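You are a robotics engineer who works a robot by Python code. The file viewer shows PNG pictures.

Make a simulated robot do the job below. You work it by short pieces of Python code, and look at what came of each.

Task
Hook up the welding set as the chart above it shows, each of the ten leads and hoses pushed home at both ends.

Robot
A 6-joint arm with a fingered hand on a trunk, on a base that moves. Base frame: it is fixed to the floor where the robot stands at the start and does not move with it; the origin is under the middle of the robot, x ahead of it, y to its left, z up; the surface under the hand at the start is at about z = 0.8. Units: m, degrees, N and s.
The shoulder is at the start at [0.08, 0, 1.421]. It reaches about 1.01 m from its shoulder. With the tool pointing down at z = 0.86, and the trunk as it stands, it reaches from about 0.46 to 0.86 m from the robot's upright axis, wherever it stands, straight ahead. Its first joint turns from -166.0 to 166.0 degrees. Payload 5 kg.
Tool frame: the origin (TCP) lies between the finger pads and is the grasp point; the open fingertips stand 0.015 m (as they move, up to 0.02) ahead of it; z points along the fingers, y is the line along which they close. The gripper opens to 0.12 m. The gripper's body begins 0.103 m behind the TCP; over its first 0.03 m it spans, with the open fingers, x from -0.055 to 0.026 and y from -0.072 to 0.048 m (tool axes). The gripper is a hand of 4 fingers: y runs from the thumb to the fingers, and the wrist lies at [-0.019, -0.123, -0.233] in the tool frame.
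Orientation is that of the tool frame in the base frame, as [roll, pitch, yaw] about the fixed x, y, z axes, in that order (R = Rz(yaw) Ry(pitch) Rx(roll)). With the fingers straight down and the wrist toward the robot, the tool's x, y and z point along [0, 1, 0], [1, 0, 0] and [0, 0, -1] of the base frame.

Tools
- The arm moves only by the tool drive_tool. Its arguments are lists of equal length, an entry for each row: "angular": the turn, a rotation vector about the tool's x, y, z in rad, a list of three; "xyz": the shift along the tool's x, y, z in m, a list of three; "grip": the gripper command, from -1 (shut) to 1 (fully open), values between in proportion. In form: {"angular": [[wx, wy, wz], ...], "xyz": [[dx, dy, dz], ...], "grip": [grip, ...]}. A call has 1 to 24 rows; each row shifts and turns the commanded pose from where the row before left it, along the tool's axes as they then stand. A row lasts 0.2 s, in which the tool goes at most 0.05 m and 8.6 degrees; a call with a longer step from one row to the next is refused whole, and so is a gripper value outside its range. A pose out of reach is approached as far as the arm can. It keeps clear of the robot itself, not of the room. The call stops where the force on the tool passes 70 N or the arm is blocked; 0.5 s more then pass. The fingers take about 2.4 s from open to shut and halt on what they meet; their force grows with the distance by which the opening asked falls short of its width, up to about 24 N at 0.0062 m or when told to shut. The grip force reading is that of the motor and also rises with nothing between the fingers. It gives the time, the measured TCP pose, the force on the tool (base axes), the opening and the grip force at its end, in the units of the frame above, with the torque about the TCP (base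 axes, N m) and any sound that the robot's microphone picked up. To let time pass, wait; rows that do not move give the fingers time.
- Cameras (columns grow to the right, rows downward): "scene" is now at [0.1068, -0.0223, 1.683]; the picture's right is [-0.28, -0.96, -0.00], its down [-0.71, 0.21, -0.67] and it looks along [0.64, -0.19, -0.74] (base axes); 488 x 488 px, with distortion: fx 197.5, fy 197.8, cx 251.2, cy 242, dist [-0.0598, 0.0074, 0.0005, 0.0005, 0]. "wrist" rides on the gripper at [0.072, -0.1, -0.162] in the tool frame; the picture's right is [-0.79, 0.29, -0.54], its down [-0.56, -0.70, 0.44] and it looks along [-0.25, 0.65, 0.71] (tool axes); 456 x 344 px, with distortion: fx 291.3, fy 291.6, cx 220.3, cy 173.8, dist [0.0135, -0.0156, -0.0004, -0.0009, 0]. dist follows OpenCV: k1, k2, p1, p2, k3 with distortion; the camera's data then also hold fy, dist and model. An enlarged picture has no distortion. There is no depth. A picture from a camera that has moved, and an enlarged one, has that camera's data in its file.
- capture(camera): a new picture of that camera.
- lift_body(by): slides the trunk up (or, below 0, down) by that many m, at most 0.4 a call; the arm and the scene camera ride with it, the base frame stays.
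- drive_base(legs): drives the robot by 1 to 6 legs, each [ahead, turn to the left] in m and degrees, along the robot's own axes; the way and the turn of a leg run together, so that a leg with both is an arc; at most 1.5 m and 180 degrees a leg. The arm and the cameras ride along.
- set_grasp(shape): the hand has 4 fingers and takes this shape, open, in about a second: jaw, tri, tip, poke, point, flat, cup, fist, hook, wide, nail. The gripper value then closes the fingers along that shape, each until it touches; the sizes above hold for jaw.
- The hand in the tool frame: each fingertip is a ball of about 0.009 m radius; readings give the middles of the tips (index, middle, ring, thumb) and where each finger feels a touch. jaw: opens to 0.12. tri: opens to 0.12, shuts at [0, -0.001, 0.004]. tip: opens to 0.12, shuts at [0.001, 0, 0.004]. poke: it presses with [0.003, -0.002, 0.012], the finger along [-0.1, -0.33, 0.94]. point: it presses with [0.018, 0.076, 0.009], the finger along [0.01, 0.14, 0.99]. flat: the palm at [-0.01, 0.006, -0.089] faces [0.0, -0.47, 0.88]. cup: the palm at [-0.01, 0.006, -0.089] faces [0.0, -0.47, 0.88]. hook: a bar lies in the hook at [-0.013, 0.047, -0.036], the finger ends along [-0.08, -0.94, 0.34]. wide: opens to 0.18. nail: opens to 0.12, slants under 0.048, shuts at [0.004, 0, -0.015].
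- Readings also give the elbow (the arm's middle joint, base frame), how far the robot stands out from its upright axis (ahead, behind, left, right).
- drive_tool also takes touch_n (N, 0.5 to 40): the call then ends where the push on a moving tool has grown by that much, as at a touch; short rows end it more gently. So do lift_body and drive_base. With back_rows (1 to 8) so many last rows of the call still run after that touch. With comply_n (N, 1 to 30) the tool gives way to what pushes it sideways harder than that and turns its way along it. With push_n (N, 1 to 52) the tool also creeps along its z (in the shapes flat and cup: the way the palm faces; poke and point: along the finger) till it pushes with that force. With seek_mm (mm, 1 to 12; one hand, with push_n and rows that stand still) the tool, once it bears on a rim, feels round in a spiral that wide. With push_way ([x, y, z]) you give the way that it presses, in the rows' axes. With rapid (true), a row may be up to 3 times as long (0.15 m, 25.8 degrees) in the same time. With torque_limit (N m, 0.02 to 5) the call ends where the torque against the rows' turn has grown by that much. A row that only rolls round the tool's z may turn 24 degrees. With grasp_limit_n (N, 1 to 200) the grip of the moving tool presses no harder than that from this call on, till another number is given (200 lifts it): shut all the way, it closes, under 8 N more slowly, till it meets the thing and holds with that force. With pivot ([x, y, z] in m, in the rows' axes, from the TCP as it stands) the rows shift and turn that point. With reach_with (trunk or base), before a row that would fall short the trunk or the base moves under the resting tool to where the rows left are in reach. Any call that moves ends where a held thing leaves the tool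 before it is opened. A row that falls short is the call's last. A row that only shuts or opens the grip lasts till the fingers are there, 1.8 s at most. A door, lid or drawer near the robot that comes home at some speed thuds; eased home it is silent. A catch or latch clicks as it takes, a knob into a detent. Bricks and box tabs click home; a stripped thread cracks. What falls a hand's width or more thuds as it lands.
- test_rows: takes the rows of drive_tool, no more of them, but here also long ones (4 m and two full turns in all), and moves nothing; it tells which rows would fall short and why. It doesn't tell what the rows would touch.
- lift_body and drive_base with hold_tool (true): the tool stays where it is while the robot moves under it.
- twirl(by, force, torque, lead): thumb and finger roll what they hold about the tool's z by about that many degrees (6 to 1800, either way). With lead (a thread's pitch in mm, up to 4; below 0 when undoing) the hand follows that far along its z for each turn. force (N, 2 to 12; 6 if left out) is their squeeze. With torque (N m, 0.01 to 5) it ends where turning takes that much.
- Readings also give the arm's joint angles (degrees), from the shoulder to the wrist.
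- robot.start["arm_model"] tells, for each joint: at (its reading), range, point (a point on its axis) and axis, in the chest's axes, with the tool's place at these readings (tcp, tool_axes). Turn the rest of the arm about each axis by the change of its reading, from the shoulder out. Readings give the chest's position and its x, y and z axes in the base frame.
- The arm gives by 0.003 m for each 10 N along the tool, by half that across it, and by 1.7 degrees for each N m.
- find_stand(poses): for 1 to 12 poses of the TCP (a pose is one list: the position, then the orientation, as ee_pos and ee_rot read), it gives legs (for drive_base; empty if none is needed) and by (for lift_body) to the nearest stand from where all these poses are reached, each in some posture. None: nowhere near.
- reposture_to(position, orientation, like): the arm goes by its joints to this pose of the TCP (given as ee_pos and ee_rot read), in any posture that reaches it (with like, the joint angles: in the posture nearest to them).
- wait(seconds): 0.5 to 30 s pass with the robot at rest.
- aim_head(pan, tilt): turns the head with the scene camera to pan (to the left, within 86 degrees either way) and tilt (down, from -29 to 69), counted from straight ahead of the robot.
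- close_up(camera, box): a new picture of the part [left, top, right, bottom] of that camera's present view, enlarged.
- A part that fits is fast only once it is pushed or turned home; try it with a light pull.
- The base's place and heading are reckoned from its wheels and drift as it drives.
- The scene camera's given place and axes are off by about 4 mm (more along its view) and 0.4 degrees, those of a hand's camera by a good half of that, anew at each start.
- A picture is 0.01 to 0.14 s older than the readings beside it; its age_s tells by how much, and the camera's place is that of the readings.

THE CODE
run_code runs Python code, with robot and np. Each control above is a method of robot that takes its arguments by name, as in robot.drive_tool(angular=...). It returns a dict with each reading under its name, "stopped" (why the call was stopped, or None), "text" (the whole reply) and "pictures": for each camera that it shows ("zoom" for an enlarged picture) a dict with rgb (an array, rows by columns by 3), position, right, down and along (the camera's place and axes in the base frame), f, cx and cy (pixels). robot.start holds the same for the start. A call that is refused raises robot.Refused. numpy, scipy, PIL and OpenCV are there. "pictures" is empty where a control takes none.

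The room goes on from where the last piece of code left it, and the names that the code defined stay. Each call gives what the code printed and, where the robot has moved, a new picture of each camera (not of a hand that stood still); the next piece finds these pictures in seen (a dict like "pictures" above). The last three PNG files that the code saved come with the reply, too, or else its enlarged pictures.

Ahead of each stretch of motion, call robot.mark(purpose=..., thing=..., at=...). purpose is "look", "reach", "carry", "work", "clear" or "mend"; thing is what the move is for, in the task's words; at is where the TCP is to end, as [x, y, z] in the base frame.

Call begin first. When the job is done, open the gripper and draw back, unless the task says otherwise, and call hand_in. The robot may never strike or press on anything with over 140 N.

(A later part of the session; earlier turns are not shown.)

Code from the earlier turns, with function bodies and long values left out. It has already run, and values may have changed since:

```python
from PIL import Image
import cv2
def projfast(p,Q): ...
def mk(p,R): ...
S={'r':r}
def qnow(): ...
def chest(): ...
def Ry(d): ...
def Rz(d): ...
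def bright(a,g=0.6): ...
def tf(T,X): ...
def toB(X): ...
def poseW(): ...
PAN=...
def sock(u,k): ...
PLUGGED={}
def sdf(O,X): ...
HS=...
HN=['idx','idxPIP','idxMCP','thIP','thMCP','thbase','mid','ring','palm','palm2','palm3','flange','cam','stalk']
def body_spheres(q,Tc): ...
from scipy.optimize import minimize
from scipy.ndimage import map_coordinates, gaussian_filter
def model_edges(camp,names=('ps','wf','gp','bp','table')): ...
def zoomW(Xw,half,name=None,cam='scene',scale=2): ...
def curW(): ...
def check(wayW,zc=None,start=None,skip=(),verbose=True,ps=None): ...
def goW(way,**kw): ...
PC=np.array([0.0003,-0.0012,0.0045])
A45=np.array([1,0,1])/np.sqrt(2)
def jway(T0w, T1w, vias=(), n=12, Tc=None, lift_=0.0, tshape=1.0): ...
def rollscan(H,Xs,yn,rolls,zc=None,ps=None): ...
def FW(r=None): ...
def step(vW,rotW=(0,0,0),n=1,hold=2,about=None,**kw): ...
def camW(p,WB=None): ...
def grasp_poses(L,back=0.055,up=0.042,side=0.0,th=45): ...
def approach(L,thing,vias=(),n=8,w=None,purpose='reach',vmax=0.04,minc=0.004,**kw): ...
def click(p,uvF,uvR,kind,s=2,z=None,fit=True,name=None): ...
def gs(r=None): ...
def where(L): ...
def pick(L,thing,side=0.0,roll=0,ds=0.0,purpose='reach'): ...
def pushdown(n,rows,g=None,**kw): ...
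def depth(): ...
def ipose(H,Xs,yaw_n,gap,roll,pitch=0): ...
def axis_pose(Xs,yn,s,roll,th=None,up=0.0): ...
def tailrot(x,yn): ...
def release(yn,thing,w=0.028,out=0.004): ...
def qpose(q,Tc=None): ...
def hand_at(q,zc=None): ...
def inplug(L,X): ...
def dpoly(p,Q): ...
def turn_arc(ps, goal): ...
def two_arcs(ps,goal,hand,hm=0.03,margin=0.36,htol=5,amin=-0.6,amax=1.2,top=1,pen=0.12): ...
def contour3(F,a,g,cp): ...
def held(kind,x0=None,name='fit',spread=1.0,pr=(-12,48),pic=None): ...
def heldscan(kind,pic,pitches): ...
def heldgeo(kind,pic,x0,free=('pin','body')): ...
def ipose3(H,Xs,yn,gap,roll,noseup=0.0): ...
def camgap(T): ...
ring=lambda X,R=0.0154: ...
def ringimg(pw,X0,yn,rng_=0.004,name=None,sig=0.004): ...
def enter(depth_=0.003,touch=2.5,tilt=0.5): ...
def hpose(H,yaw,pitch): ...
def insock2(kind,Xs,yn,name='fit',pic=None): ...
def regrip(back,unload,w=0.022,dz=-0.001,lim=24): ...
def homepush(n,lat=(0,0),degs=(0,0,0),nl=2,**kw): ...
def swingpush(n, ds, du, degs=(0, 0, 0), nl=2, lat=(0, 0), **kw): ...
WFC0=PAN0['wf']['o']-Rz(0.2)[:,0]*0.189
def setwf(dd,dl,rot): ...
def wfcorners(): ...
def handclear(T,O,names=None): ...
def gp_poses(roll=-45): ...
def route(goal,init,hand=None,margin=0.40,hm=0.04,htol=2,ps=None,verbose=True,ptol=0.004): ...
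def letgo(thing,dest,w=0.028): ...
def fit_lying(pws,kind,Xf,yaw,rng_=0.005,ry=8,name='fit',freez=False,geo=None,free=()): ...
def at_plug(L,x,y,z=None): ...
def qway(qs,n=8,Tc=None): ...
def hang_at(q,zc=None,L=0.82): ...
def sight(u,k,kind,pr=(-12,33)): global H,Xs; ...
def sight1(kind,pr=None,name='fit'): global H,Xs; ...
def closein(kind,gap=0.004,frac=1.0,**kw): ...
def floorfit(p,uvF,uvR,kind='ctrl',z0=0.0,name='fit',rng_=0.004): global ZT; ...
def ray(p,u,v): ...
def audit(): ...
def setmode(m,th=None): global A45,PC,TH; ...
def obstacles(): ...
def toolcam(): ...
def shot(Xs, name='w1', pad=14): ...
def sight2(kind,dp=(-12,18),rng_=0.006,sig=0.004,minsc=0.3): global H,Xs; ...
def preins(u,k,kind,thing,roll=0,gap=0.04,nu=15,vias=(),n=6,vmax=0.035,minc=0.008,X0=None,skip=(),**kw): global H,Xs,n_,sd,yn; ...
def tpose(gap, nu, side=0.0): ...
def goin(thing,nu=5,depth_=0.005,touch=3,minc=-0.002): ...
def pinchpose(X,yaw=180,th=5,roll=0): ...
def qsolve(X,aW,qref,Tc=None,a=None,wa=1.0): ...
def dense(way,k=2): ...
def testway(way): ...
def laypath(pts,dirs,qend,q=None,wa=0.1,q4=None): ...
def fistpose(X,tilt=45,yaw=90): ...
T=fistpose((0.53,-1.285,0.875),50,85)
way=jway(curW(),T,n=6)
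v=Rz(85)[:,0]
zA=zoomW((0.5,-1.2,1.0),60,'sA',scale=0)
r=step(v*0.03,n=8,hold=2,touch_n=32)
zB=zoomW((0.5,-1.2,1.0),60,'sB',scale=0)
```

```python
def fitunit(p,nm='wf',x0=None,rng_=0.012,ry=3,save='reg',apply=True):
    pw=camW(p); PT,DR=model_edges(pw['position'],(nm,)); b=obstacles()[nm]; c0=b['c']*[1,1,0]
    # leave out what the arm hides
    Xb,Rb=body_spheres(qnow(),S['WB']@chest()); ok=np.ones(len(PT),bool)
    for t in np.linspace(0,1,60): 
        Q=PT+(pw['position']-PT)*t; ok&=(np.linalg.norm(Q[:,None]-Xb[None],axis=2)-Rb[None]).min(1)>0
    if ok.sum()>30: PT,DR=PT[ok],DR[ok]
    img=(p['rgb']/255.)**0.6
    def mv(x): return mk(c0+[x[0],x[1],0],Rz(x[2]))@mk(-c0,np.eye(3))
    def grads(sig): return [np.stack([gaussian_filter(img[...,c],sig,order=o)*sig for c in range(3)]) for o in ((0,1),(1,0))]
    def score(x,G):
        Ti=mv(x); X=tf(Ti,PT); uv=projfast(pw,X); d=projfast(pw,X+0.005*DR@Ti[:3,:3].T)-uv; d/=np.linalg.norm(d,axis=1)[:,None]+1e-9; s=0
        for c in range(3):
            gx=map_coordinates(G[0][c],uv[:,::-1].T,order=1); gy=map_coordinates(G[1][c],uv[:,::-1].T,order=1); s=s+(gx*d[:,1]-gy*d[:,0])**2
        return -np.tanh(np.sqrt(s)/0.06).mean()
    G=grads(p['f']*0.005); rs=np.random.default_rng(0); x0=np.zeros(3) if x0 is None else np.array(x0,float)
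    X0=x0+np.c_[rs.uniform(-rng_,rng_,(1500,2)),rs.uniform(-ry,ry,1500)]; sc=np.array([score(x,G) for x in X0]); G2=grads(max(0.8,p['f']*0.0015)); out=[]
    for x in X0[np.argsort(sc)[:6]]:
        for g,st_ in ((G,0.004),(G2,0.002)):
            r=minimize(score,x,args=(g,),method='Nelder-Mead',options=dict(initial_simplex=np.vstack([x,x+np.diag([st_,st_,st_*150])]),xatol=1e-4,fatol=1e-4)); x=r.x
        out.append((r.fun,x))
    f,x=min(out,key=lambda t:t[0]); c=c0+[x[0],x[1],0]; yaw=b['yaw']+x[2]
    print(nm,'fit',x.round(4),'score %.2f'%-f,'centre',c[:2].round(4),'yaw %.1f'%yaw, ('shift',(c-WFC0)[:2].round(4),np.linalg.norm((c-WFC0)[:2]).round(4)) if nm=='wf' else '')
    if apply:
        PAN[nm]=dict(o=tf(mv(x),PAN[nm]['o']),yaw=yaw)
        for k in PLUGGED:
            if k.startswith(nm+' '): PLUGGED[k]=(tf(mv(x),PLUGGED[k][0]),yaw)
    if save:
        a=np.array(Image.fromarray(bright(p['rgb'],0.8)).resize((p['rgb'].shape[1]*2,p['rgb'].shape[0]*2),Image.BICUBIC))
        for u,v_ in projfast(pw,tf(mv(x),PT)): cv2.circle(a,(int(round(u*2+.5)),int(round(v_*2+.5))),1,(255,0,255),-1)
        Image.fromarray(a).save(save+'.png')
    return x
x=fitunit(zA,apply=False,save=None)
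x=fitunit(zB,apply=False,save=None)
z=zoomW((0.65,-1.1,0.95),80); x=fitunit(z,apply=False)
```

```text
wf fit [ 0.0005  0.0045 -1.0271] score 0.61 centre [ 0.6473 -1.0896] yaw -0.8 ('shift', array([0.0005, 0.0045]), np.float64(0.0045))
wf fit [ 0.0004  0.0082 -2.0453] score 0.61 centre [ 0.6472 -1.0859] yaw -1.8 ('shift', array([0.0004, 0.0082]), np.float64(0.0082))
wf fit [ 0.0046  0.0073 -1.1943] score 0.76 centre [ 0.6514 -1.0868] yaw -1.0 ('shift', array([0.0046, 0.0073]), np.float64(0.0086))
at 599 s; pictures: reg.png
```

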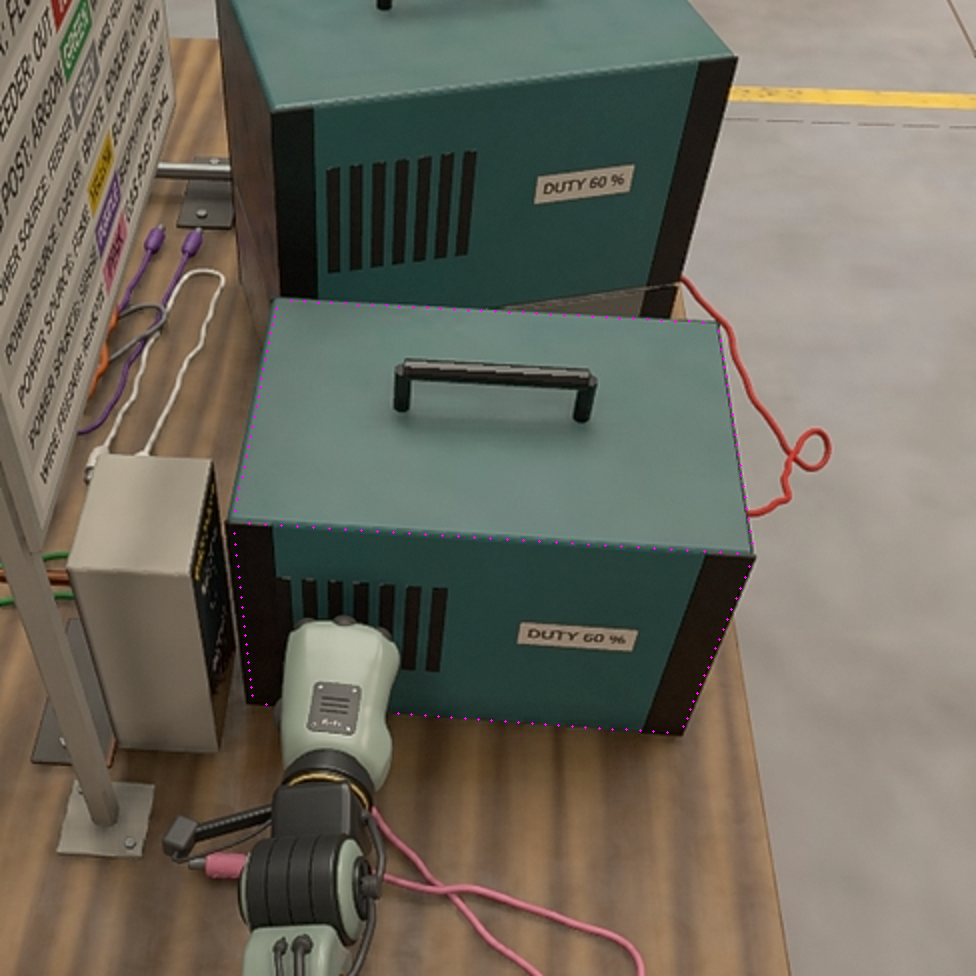

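```python
def sdfw():
    O=obstacles(); c=np.array(wfcorners()); return sdf({k:O[k] for k in ('ps','gp')},np.c_[c,np.full(4,0.9)]).min(1).round(3)
setmode('nail',32); Hn=dict(tip=PC+A45*0.033,a=A45)
for dd,dl,rot in [(0.005,0.03,-7),(0.01,0.035,-8),(0.015,0.038,-8),(0.02,0.036,-6),(0.012,0.04,-10)]:
    setwf(dd,dl,rot); print((dd,dl,rot),np.round(wfcorners()[2],3),'gaps ps,gp',sdfw())
    O=obstacles(); O={k:O[k] for k in ('wf','table','post','chart','gp')}
    for roll in (-35,-45,-55):
        print('   ',roll,[handclear(ipose(Hn,sock('gp',k),0,g,roll),O) for k,g in (('PEDAL',0.03),('PEDAL',-0.015),('ARGON',-0.015))])
setwf(0.002,0.005,-1.2)
rollscan(Hn,sock('gp','PEDAL'),0,(-35,-45,-55))
```

```text
(0.005, 0.03, -7) [ 0.448 -1.176] gaps ps,gp [0.025 0.008]
    -35 [{'wf': -0.016}, {'wf': -0.011, 'gp': 0.006}, {'wf': -0.011, 'gp': 0.006}]
    -45 [{'wf': -0.011}, {'wf': -0.005, 'gp': 0.006}, {'wf': -0.005, 'gp': 0.006}]
    -55 [{'wf': -0.005, 'table': 0.012}, {'wf': 0.001, 'table': 0.012, 'gp': 0.006}, {'wf': 0.001, 'gp': 0.006}]
(0.01, 0.035, -8) [ 0.451 -1.167] gaps ps,gp [0.019 0.011]
    -35 [{'wf': -0.008}, {'wf': -0.002, 'gp': 0.006}, {'wf': -0.002, 'gp': 0.006}]
    -45 [{'wf': -0.003}, {'wf': 0.003, 'gp': 0.006}, {'wf': 0.003, 'gp': 0.006}]
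    -55 [{'wf': 0.003, 'table': 0.012}, {'wf': 0.009, 'table': 0.012, 'gp': 0.006}, {'wf': 0.009, 'gp': 0.006}]
(0.015, 0.038, -8) [ 0.456 -1.164] gaps ps,gp [0.018 0.016]
    -35 [{'wf': -0.004}, {'wf': 0.002, 'gp': 0.006}, {'wf': 0.002, 'gp': 0.006}]
    -45 [{'wf': 0.001}, {'wf': 0.007, 'gp': 0.006}, {'wf': 0.007, 'gp': 0.006}]
    -55 [{'wf': 0.007, 'table': 0.012}, {'wf': 0.013, 'table': 0.012, 'gp': 0.006}, {'wf': 0.013, 'gp': 0.006}]
(0.02, 0.036, -6) [ 0.465 -1.173] gaps ps,gp [0.025 0.025]
    -35 [{'wf': -0.011}, {'wf': -0.005, 'gp': 0.006}, {'wf': -0.005, 'gp': 0.006}]
    -45 [{'wf': -0.006}, {'wf': 0.0, 'gp': 0.006}, {'wf': 0.0, 'gp': 0.006}]
    -55 [{'wf': 0.001, 'table': 0.012}, {'wf': 0.006, 'table': 0.012, 'gp': 0.006}, {'wf': 0.006, 'gp': 0.006}]
(0.012, 0.04, -10) [ 0.45  -1.155] gaps ps,gp [0.011 0.01 ]
    -35 [{'wf': 0.002}, {'wf': 0.009, 'gp': 0.006}, {'wf': 0.009, 'gp': 0.006}]
    -45 [{'wf': 0.007}, {'wf': 0.015, 'gp': 0.006}, {'wf': 0.015, 'gp': 0.006}]
    -55 [{'wf': 0.013, 'table': 0.012}, {'wf': 0.021, 'table': 0.012, 'gp': 0.006}, {'wf': 0.021, 'gp': 0.006}]
-35 q [ 98.  17.  68.  76. -37. -55.] m 54 c -0.055 wf idx || q [ 93.  16.  70.  74. -32. -52.] m 56 c -0.041 wf ring
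-45 q [ 99.  17.  62. 100. -37. -82.] m 48 c -0.050 wf idx || q [ 93.  16.  64. 101. -32. -83.] m 50 c -0.037 wf ring
-55 q [  99.   19.   53.  121.  -44. -107.] m 39 c -0.043 wf idx || q [  93.   17.   55.  125.  -39. -111.] m 39 c -0.032 wf ring
at 599 s; pictures: none, as the robot has not moved
```

```python
z0=zoomW((0.65,-1.1,0.95),80,'sA',scale=0); setwf(0,0,0); xr=fitunit(z0,apply=False,save=None)
v=Rz(76)[:,0]
robot.mark(purpose='work',thing='wire feeder (nudge it off the gas post sockets)',at=toB(curW()[:3,3]+v*0.06).tolist())
r=step(v*0.032,n=8,hold=0); print(r.get('touch'))
z=zoomW((0.65,-1.1,0.95),80); x=fitunit(z,x0=xr+[0.003,0.016,-4],apply=False)
```

```text
wf fit [ 0.0046  0.0073 -1.1914] score 0.76 centre [ 0.6514 -1.0868] yaw -1.0 ('shift', array([0.0046, 0.0073]), np.float64(0.0086))
   None 601.0 TCP W [ 0.5383 -1.2143  0.8761] {}
  F W [-10.1 -27.4   1.2] T W [ 0.823 -0.261  0.69 ] tips [0.0087, -0.0067, -0.0674] [0.0245, 0.0212, -0.0228]
[None, None, None, [0.0212, 0.0295, -0.0122]]
wf fit [ 0.0062  0.0238 -4.7248] score 0.76 centre [ 0.653  -1.0703] yaw -4.5 ('shift', array([0.0062, 0.0238]), np.float64(0.0245))
at 601 s; pictures: scene, wrist, reg.png
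```

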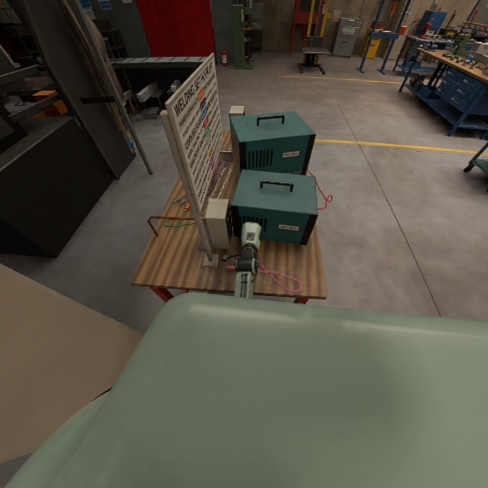

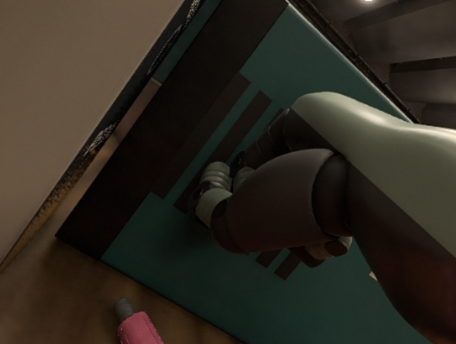

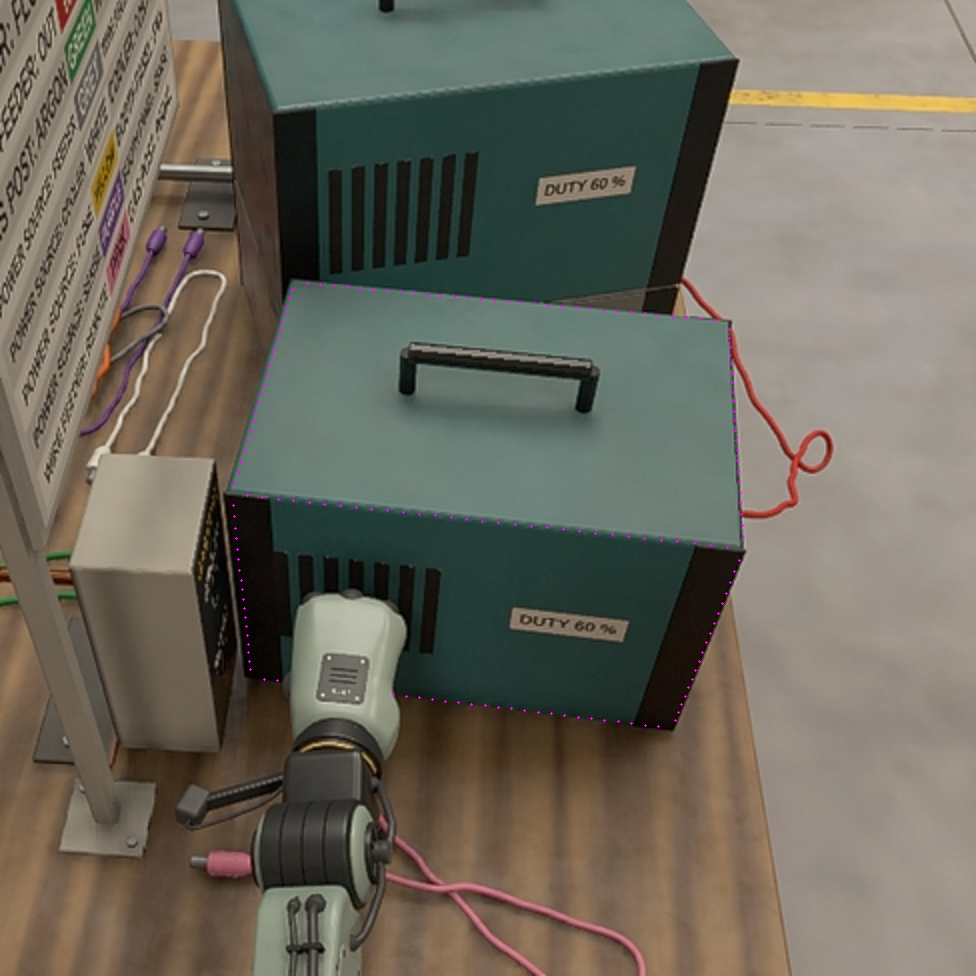

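```python
v=Rz(60)[:,0]
r=step(v*0.02,n=5,hold=0); print(r.get('touch'))
z=zoomW((0.65,-1.1,0.95),80); x=fitunit(z,x0=x+[0.003,0.010,-2],apply=False)
zoomW((0.445,-1.18,0.95),42,'s1');
```

```text
None 602.5 TCP W [ 0.5496 -1.1991  0.8756] {}
  F W [-12.3 -27.5   0.2] T W [ 0.861 -0.387  0.73 ] tips [0.0073, -0.006, -0.0692] [0.0235, 0.0204, -0.0246]
[None, None, None, [0.0184, 0.0293, -0.0149]]
wf fit [ 0.0091  0.0349 -7.3234] score 0.77 centre [ 0.6559 -1.0592] yaw -7.1 ('shift', array([0.0091, 0.0349]), np.float64(0.0361))
at 603 s; pictures: scene, wrist, reg.png, s1.png
```

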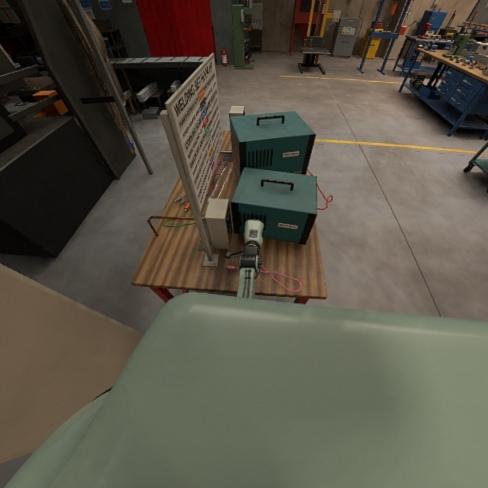

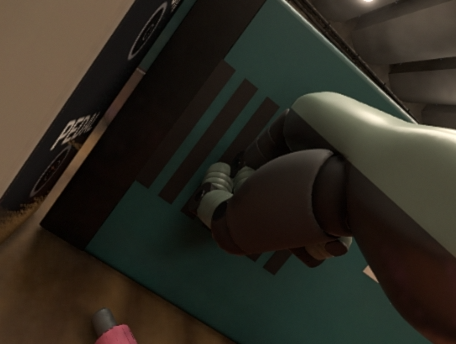

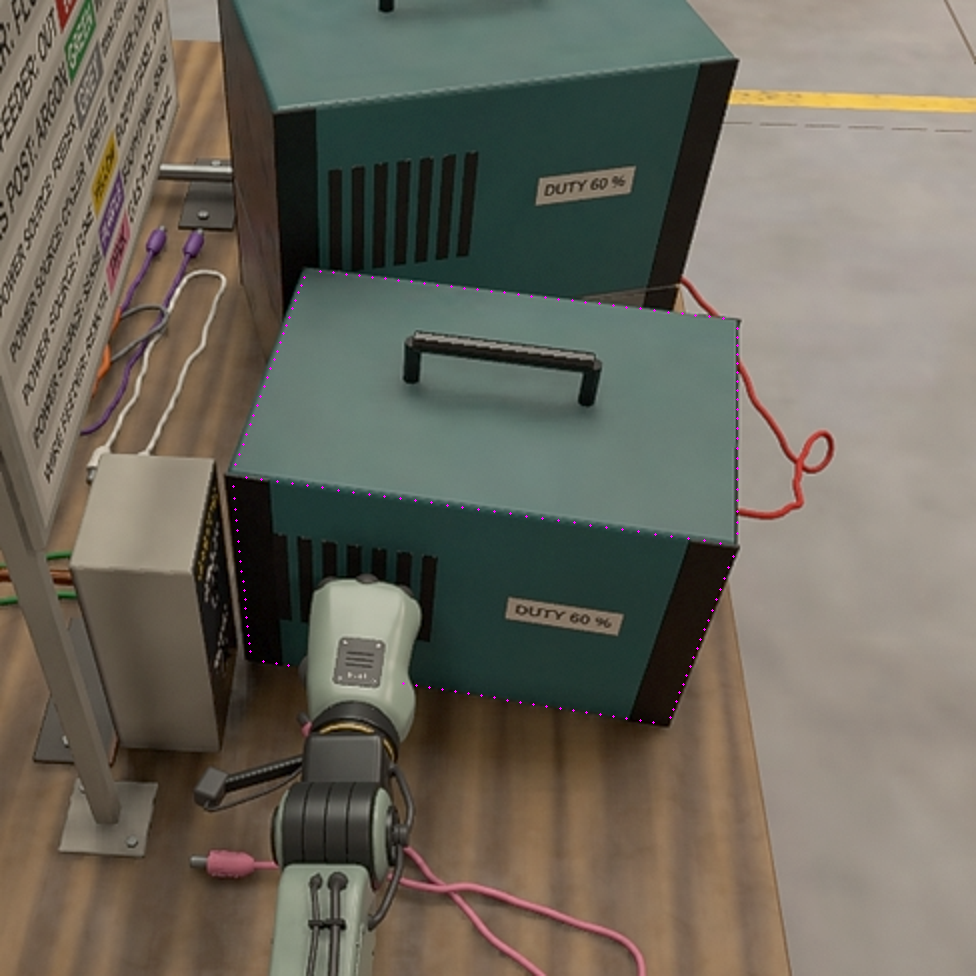

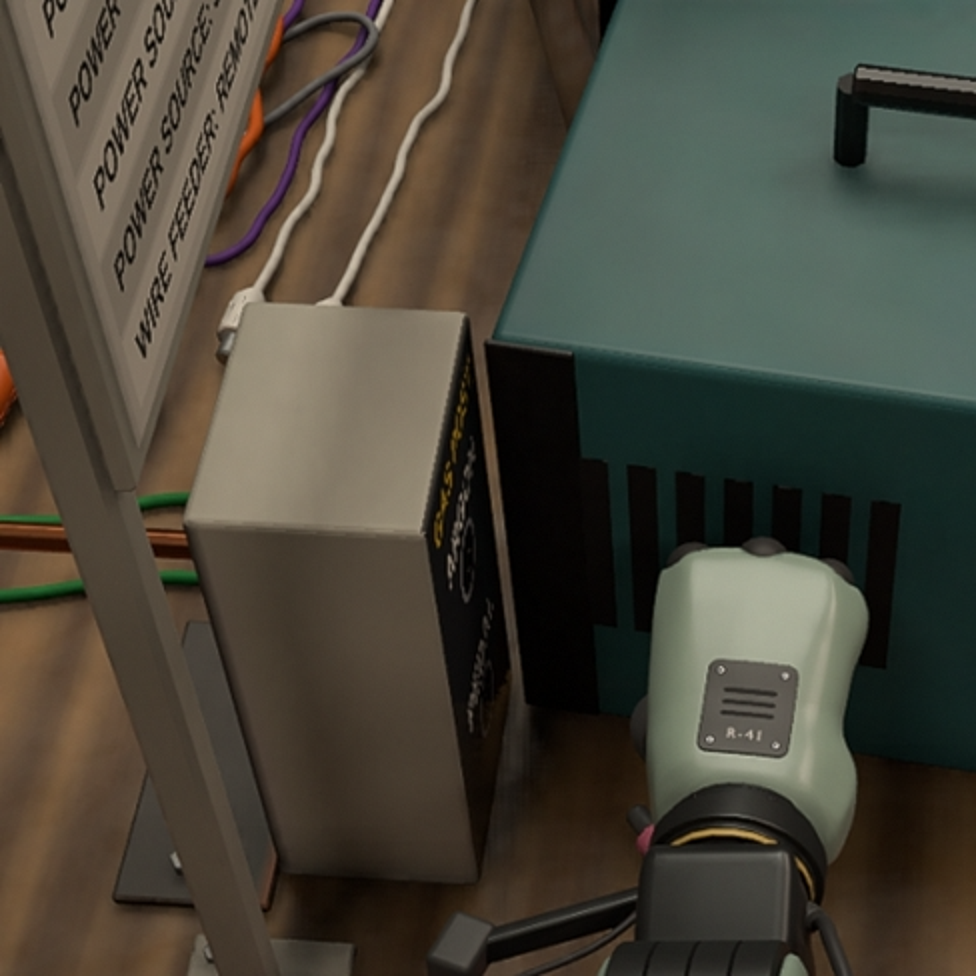

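```python
r=step(v*0.016,n=4,hold=0)
robot.mark(purpose='clear',thing='wire feeder',at=toB(np.array([0.54,-1.30,0.92])).tolist())
T=curW(); T[:3,3]=[0.54,-1.29,0.91]; r=goW([T],vmax=0.035,quiet=True)
z=zoomW((0.65,-1.1,0.95),80); x=fitunit(z,x0=x+[0.002,0.008,-2],apply=False)
zoomW((0.445,-1.18,0.95),42,'s1');
```

```text
None 604.0 TCP W [ 0.5561 -1.1856  0.8752] {}
  F W [-12.9 -28.6  -0.8] T W [ 0.932 -0.397  0.58 ] tips [0.0073, -0.006, -0.0692] [0.023, 0.0219, -0.0258]
wf fit [ 0.012   0.0455 -9.3364] score 0.77 centre [ 0.6588 -1.0486] yaw -9.1 ('shift', array([0.012 , 0.0455]), np.float64(0.047))
at 605 s; pictures: scene, wrist, reg.png, s1.png
```

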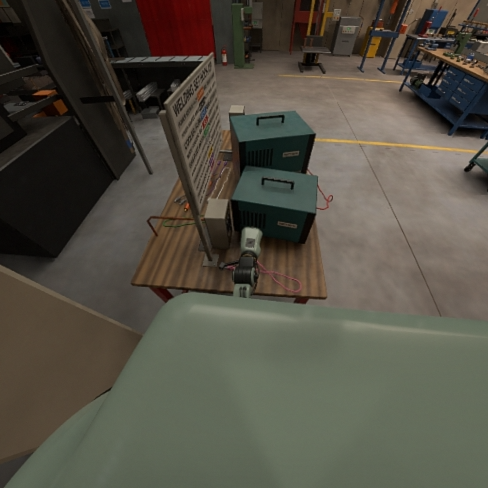

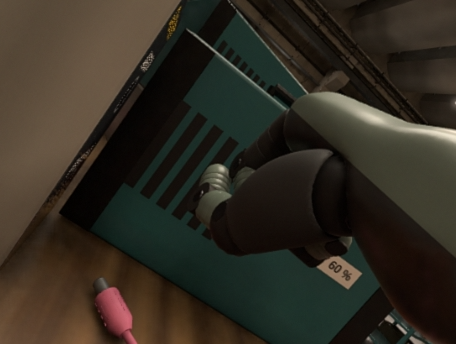

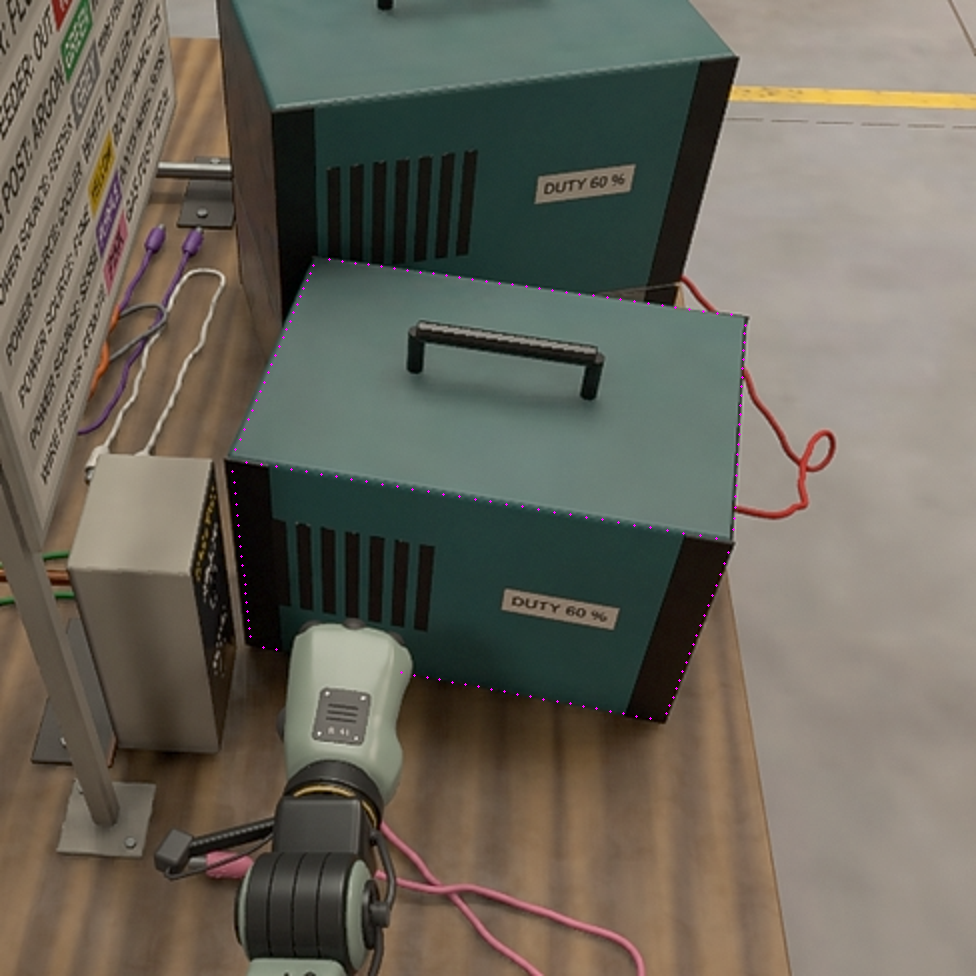

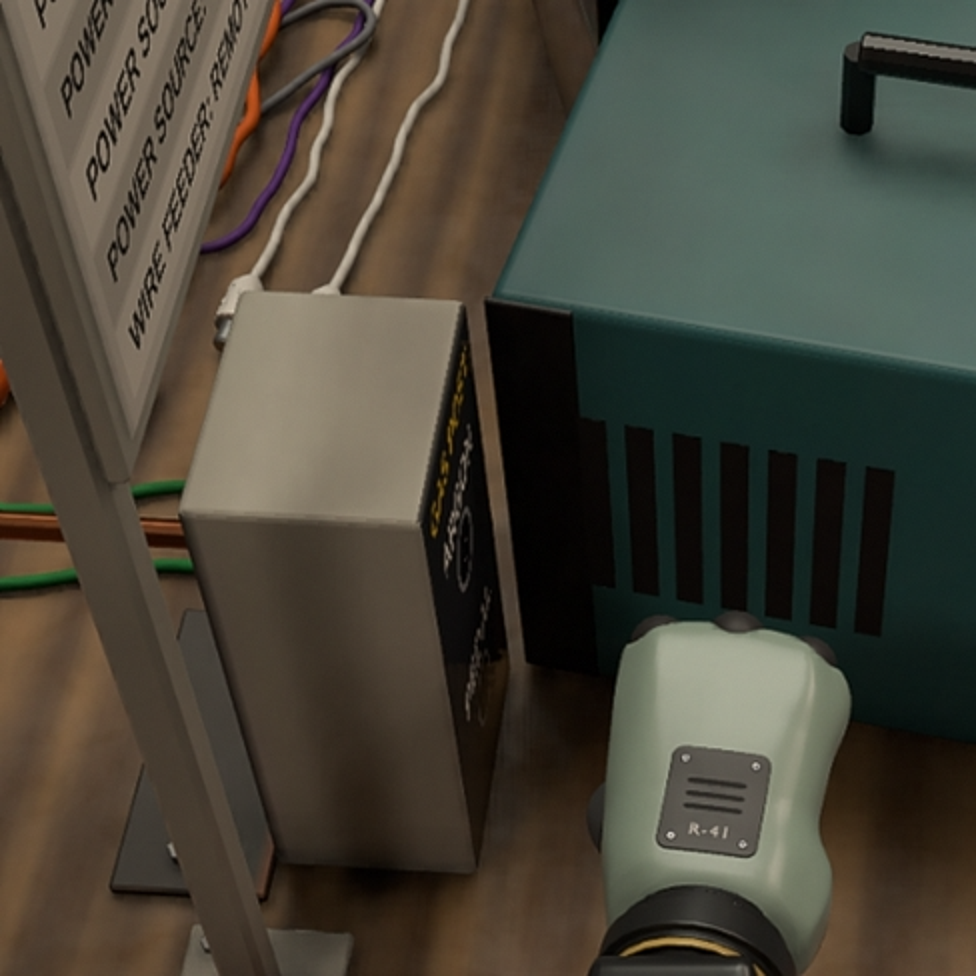

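```python
setwf(0.009,0.043,-9.3); PLUGGED['wf OUT']=(sock('wf','OUT'),PAN['wf']['yaw']); print(PAN['wf'],np.round(wfcorners(),3))
setmode('nail',32)
z=zoomW((0.51,-1.245,0.81),60,'w1',cam='wrist')
print(projfast(camW(z),np.array([[0.51,-1.245,0.81]]))*2)
```

```text
{'o': array([ 0.8424, -1.081 ,  0.8005]), 'yaw': -9.100000000000001} [[ 0.821 -1.214]
 [ 0.864 -0.948]
 [ 0.448 -1.154]
 [ 0.491 -0.888]]
[[452.9532 347.6168]]
at 605 s; pictures: w1.png
```

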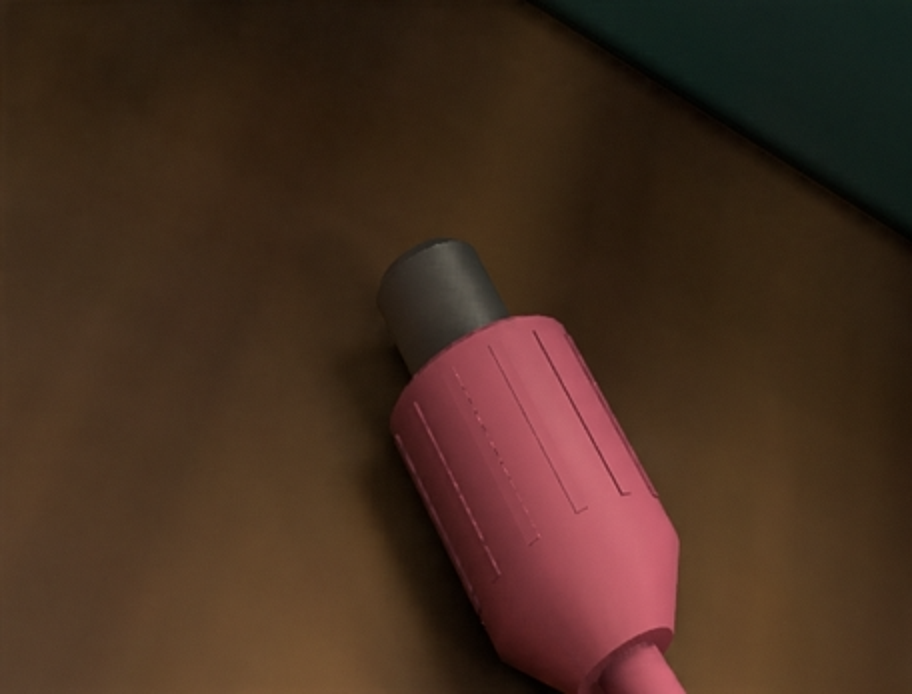

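```python
L=click(z,(478,390),(585,610),'ctrl',name='fit'); print(L)
G,Tp=grasp_poses(L,back=0.03,up=0.04); print(handclear(G,obstacles())); check(jway(curW(),Tp,n=6)+[G])
Hn=dict(tip=PC+A45*0.033,a=A45)
rollscan(Hn,sock('gp','PEDAL'),0,(-35,-45,-55))
rollscan(Hn,sock('wf','REMOTE'),PAN['wf']['yaw'],(0,-20,-35,-45,-55))
```

```text
lying F [ 0.5134 -1.2478  0.8102] yaw 126.5 shift [-0.2  1.8  1.3] score 0.71
{'F': array([ 0.5134, -1.2478,  0.8102]), 'a': array([-0.5954,  0.8034,  0.    ]), 'yaw': np.float64(126.54124961953599), 'kind': 'ctrl'}
{'table': 0.002}
joint margin 31 [ 87.  -1. 104. -11. -28.  13.] clear 0.003 ('table', 'idx') max step 5 end q [ 83.   9.  87. -21. -53.  75.]
-35 q [ 98.  16.  69.  76. -37. -55.] m 55 c 0.003 wf idx || q [ 93.  15.  71.  73. -32. -51.] m 57 c 0.007 gp idx
-45 q [ 99.  16.  63.  99. -37. -81.] m 49 c 0.008 wf idx || q [ 93.  15.  65. 101. -31. -82.] m 51 c 0.007 gp idx
-55 q [  99.   18.   54.  120.  -43. -107.] m 40 c -0.003 table wrist || q [  93.   17.   56.  125.  -39. -110.] m 39 c -0.003 table wrist
0 unreach || unreach
-20 unreach || unreach
-35 unreach || unreach
-45 unreach || unreach
-55 unreach || unreach
at 605 s; pictures: fit.png
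```

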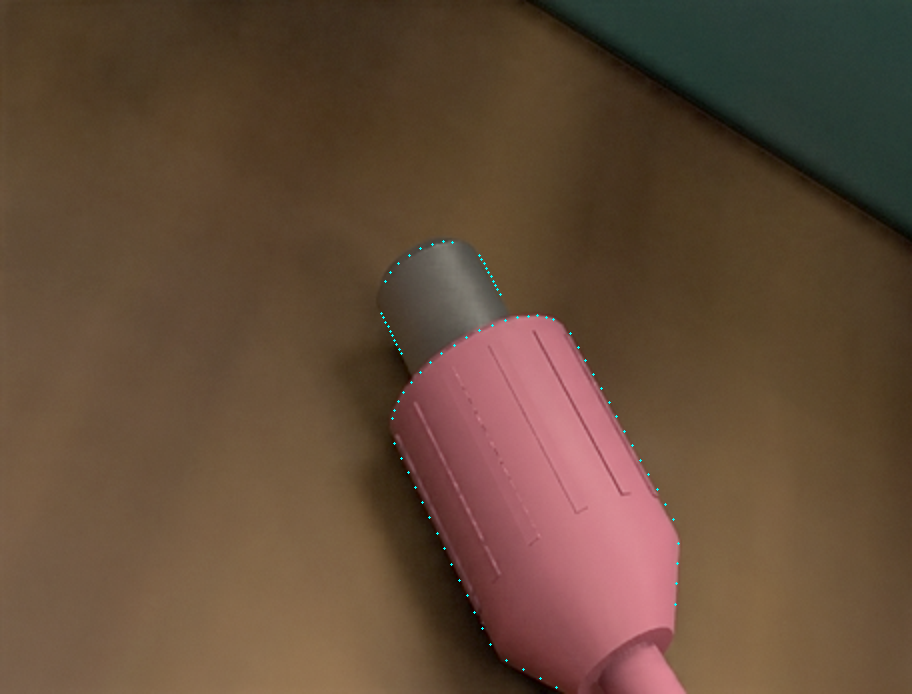

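```python
robot.mark(purpose='reach',thing='pink lead',at=toB(G[:3,3]).tolist())
r=robot.set_grasp(shape='nail'); S['r']=r; S['grip']=1; setmode('nail',32)
L2=approach(L,'pink lead',n=6,minc=0.0,back=0.035,up=0.04,w=0.032); gs()
```

```text
joint margin 31 [ 87.  -1. 104. -12. -28.  14.] clear 0.003 ('table', 'idx') max step 5 end q [ 83.   9.  86. -21. -53.  75.]
stopped: None | time_s: 608.8 | ee_pos: [0.6695, -0.5877, 0.8342] | ee_rot: [-179.7, -31.9, 100.8] | force: [-1.2, -0.8, -0.3] | torque: [0.03, 0.0, 0.01] | grip_width: 0.0331 | gripper_force: 0.1 | joint angles: [85.3, 4.9, 0.0, 98.3, -17.3, -59.2, 69.4] | robot x, y, heading: [0.4813, -1.1644, 151.9] | stands out: [0.296, 0.296, 0.338, 0.637]
  err mm [-2.7533 -2.7582 -2.0871] deg 0.28
lying F [ 0.5142 -1.249   0.8102] yaw 126.9 shift [ 0.8 -1.2  0.4] score 0.66
  grip 608.8 0.0331 0.1 [0.0028, 0.0243, -0.0137] [0.0025, -0.0281, -0.0158] None
at 609 s; pictures: scene, wrist, fit.png
```

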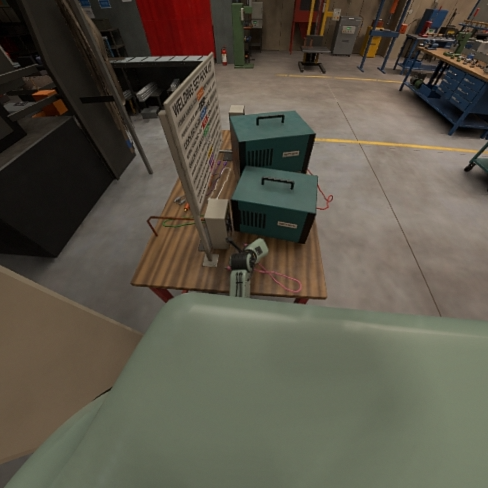

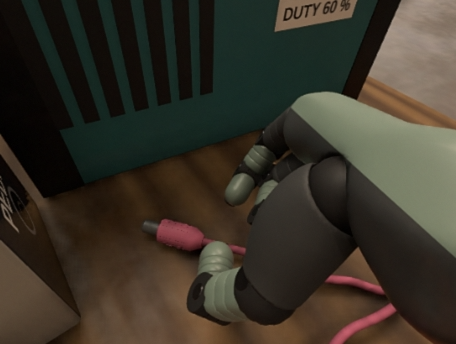

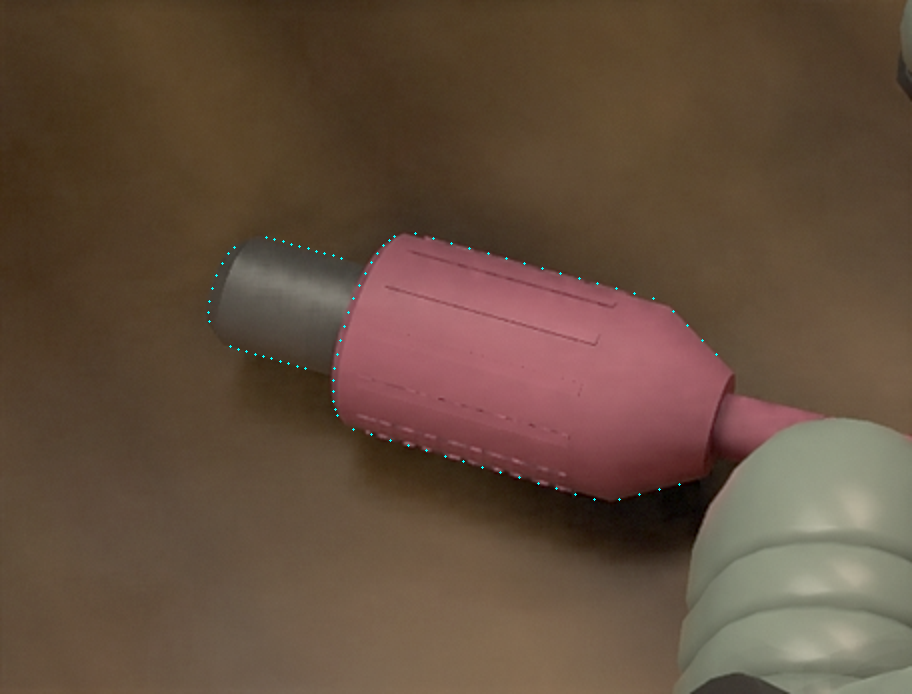

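```python
L=L2; G=pick(L,'pink lead'); L3,v_=where(L)
```

```text
down: stopped in row 4: th Pc err mm [ 0.3 -0.6 -0.3] touch None [[0.0022, 0.0259, -0.0154], [-0.0103, -0.0044, -0.0551], [-0.033, -0.0084, -0.0656], [0.0029, -0.0272, -0.0156]]
lying F [ 0.5191 -1.2493  0.8102] yaw 118.1 shift [ 4.8 -0.3 -8.8] score 0.61
pinch: behind face 17.6, left -0.3, above axis 1.5
at 612 s; pictures: scene, wrist, fit.png
```

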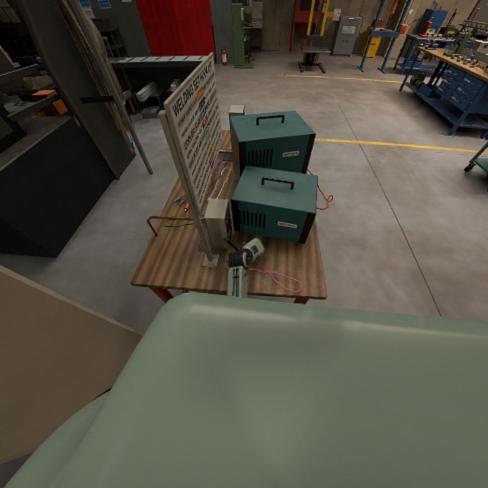

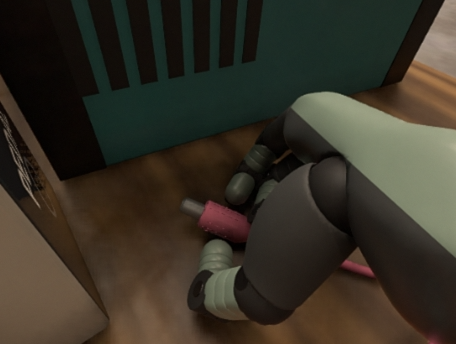

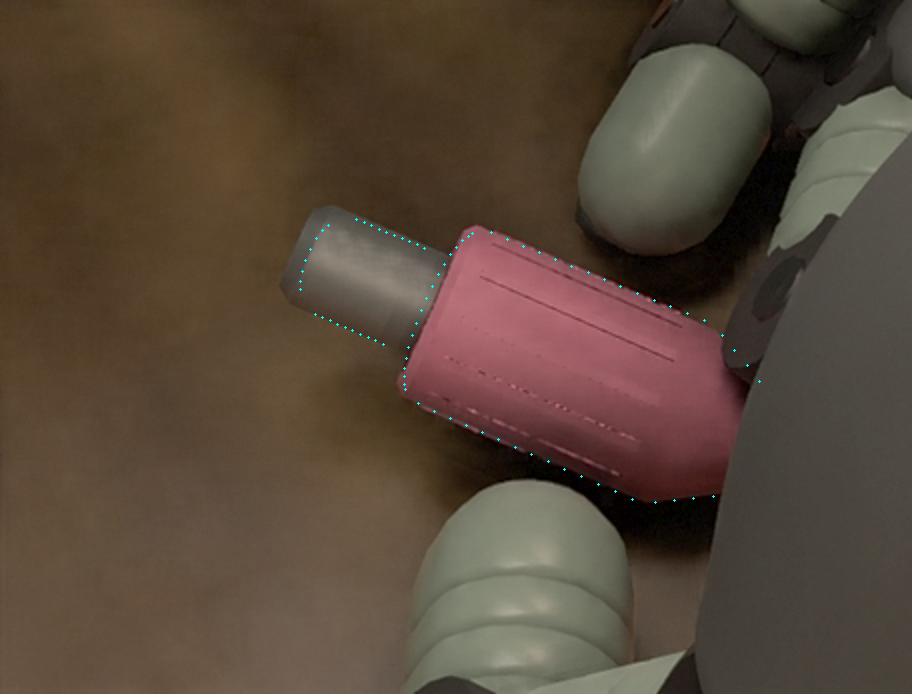

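```python
H=held('ctrl',pr=(-5,30),spread=1.5); Tw=curW(); print(tf(Tw,H['F']),Tw[:3,:3]@H['a'])
```

```text
held [-3.4 -0.7 19.1  2.2 11.4] score 0.76 tip [ 0.0342 -0.0001 -0.0028] next [(0.75, 15), (0.74, 10)]
[ 0.517  -1.2502  0.8139] [-0.56    0.8039  0.2003]
at 612 s; pictures: fit.png
```

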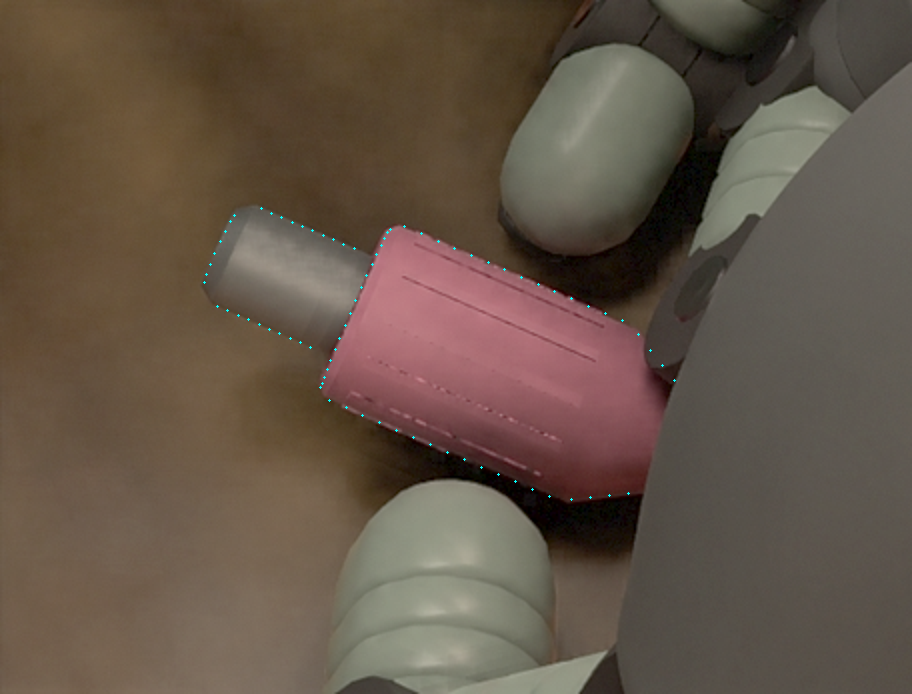

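```python
def close_up_(thing,dest,v,lim=12,n=3):
    r=pushdown(3,3,g=-1,grasp_limit_n=lim); gs()
    robot.mark(purpose='carry',thing=thing,at=toB(np.array(dest)).tolist())
    R=curW()[:3,:3]; v=np.array(v,float); rows=[R.T@[0,0,0.008]]*2+[R.T@((v-[0,0,0.016])/n)]*n+[np.zeros(3)]
    r=robot.drive_tool(angular=[[0,0,0]]*len(rows),xyz=[x.tolist() for x in rows],grip=[-1]*len(rows)); S['r']=r; print(r['stopped']); gs(); return r
close_up_('pink lead',sock('gp','PEDAL'),[0.006,0.0,0.05])
H=held('ctrl',x0=H['x'],pr=(0,40)); depth()
```

```text
None 613.9 Pc [ 0.5267 -1.2648  0.8099] [[0.0061, 0.014, -0.0137], [-0.0115, -0.0031, -0.0692], [-0.0335, -0.0056, -0.0771], [0.0026, -0.0183, -0.0169]] [[0.0044, 0.0083, -0.0151], None, None, [0.0024, -0.0131, -0.0152]]
  F W [ 0.2 -0.9  3.1] T W [-0.049  0.032 -0.04 ] tips [0.0061, 0.014, -0.0137] [0.0026, -0.0183, -0.0169]
  grip 613.9 0.0126 12.0 [0.0061, 0.014, -0.0137] [0.0026, -0.0183, -0.0169] ([0.0044, 0.0083, -0.0151], [0.0024, -0.0131, -0.0152])
None
  grip 615.4 0.0121 5.6 [0.0051, 0.014, -0.0136] [0.0024, -0.0189, -0.0168] ([0.005, 0.0071, -0.0152], [0.0024, -0.0107, -0.0159])
held [ 0.4  0.1 18.1 -2.1 15.9] score 0.78 tip [ 0.0355 -0.0026 -0.0065] next [(0.78, 16), (0.78, 16)]
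  axis above tip middles mm 6.0 4.7
at 616 s; pictures: scene, wrist, fit.png
```

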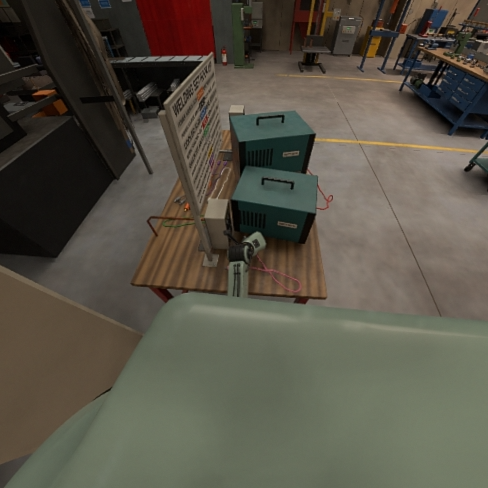

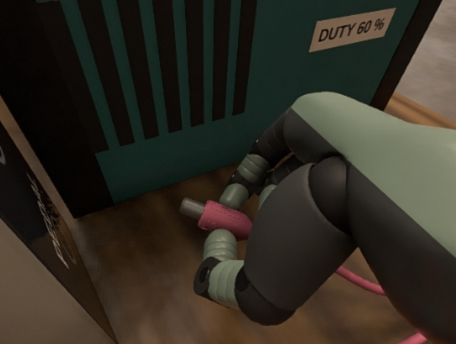

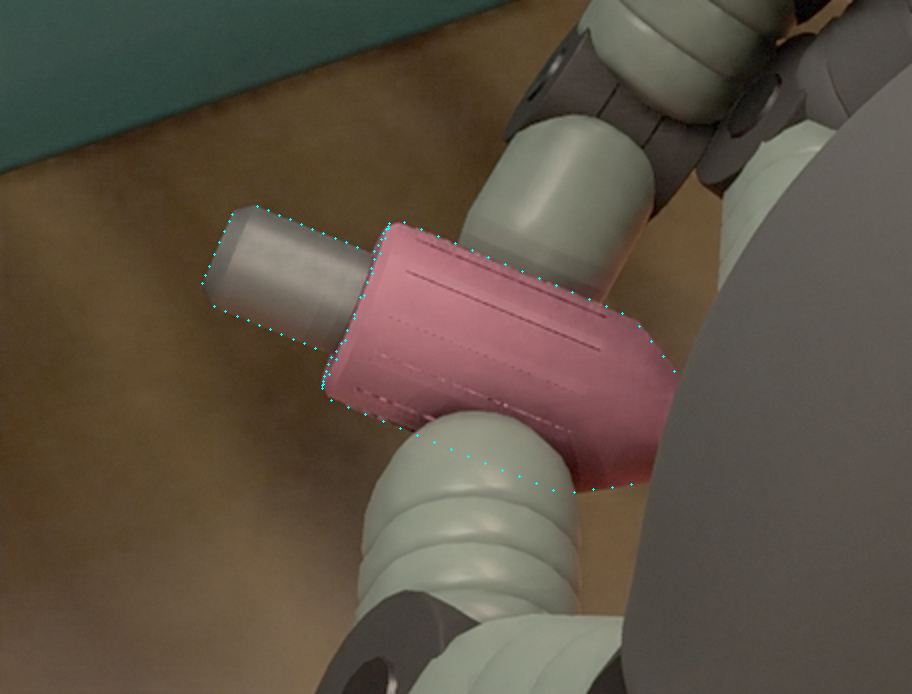

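```python
yn=0.0; Xs=sock('gp','PEDAL'); O=obstacles()
for roll in (-40,-45,-50):
    for gap,nu in ((0.022,14),(0.005,10),(-0.015,0)):
        T=ipose3(H,Xs,yn,gap,roll,nu); print(roll,gap,nu,handclear(T,O),'camgap %.3f'%camgap(T)[0])
r=preins('gp','PEDAL','ctrl','pink lead',roll=-47,gap=0.02,nu=14,vias=[curW()[:3,3]+[-0.02,0.0,0.01]],n=8,vmax=0.025,minc=0.002)
```

```text
-40 0.022 14 {'wf': 0.001} camgap 0.065
-40 0.005 10 {'wf': 0.005, 'gp': 0.026} camgap 0.037
-40 -0.015 0 {'wf': 0.013, 'gp': 0.006} camgap -0.011
-45 0.022 14 {'wf': 0.004} camgap 0.065
-45 0.005 10 {'wf': 0.008, 'gp': 0.026} camgap 0.037
-45 -0.015 0 {'wf': 0.015, 'gp': 0.006} camgap -0.011
-50 0.022 14 {'table': 0.024, 'wf': 0.006} camgap 0.065
-50 0.005 10 {'wf': 0.011, 'gp': 0.026} camgap 0.037
-50 -0.015 0 {'wf': 0.018, 'gp': 0.006} camgap -0.011
joint margin 40 [ 85.   9.  95. -15. -59.  66.] clear 0.005 ('wf', 'idx') max step 10 end q [ 96.  16.  61. 109. -33. -91.]
tip clear 0.018 gp 25 / 26
camgap 0.063
None 618.8
  grip 618.8 0.0114 5.4 [0.0051, 0.014, -0.0136] [0.0029, -0.0188, -0.0166] ([0.0053, 0.0072, -0.0131], [0.0033, -0.0111, -0.016])
ring [ 0.4394 -1.213   0.8596] shift (out,side,up) mm [ 1.4 -1.5 -8.8] score 1.00
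held [ 0.1  0.8 17.6 -1.  15.9] score 0.81 tip [ 0.0358 -0.0024 -0.0063] next [(0.81, 16)]
  th_eff 16
tip gap/side/up mm [18.9  2.9  8.2] axis side/up deg [-9.6 10.4]
  off model [ 1.4 -1.5 -8.8]
at 619 s; pictures: scene, wrist, fit.png
```

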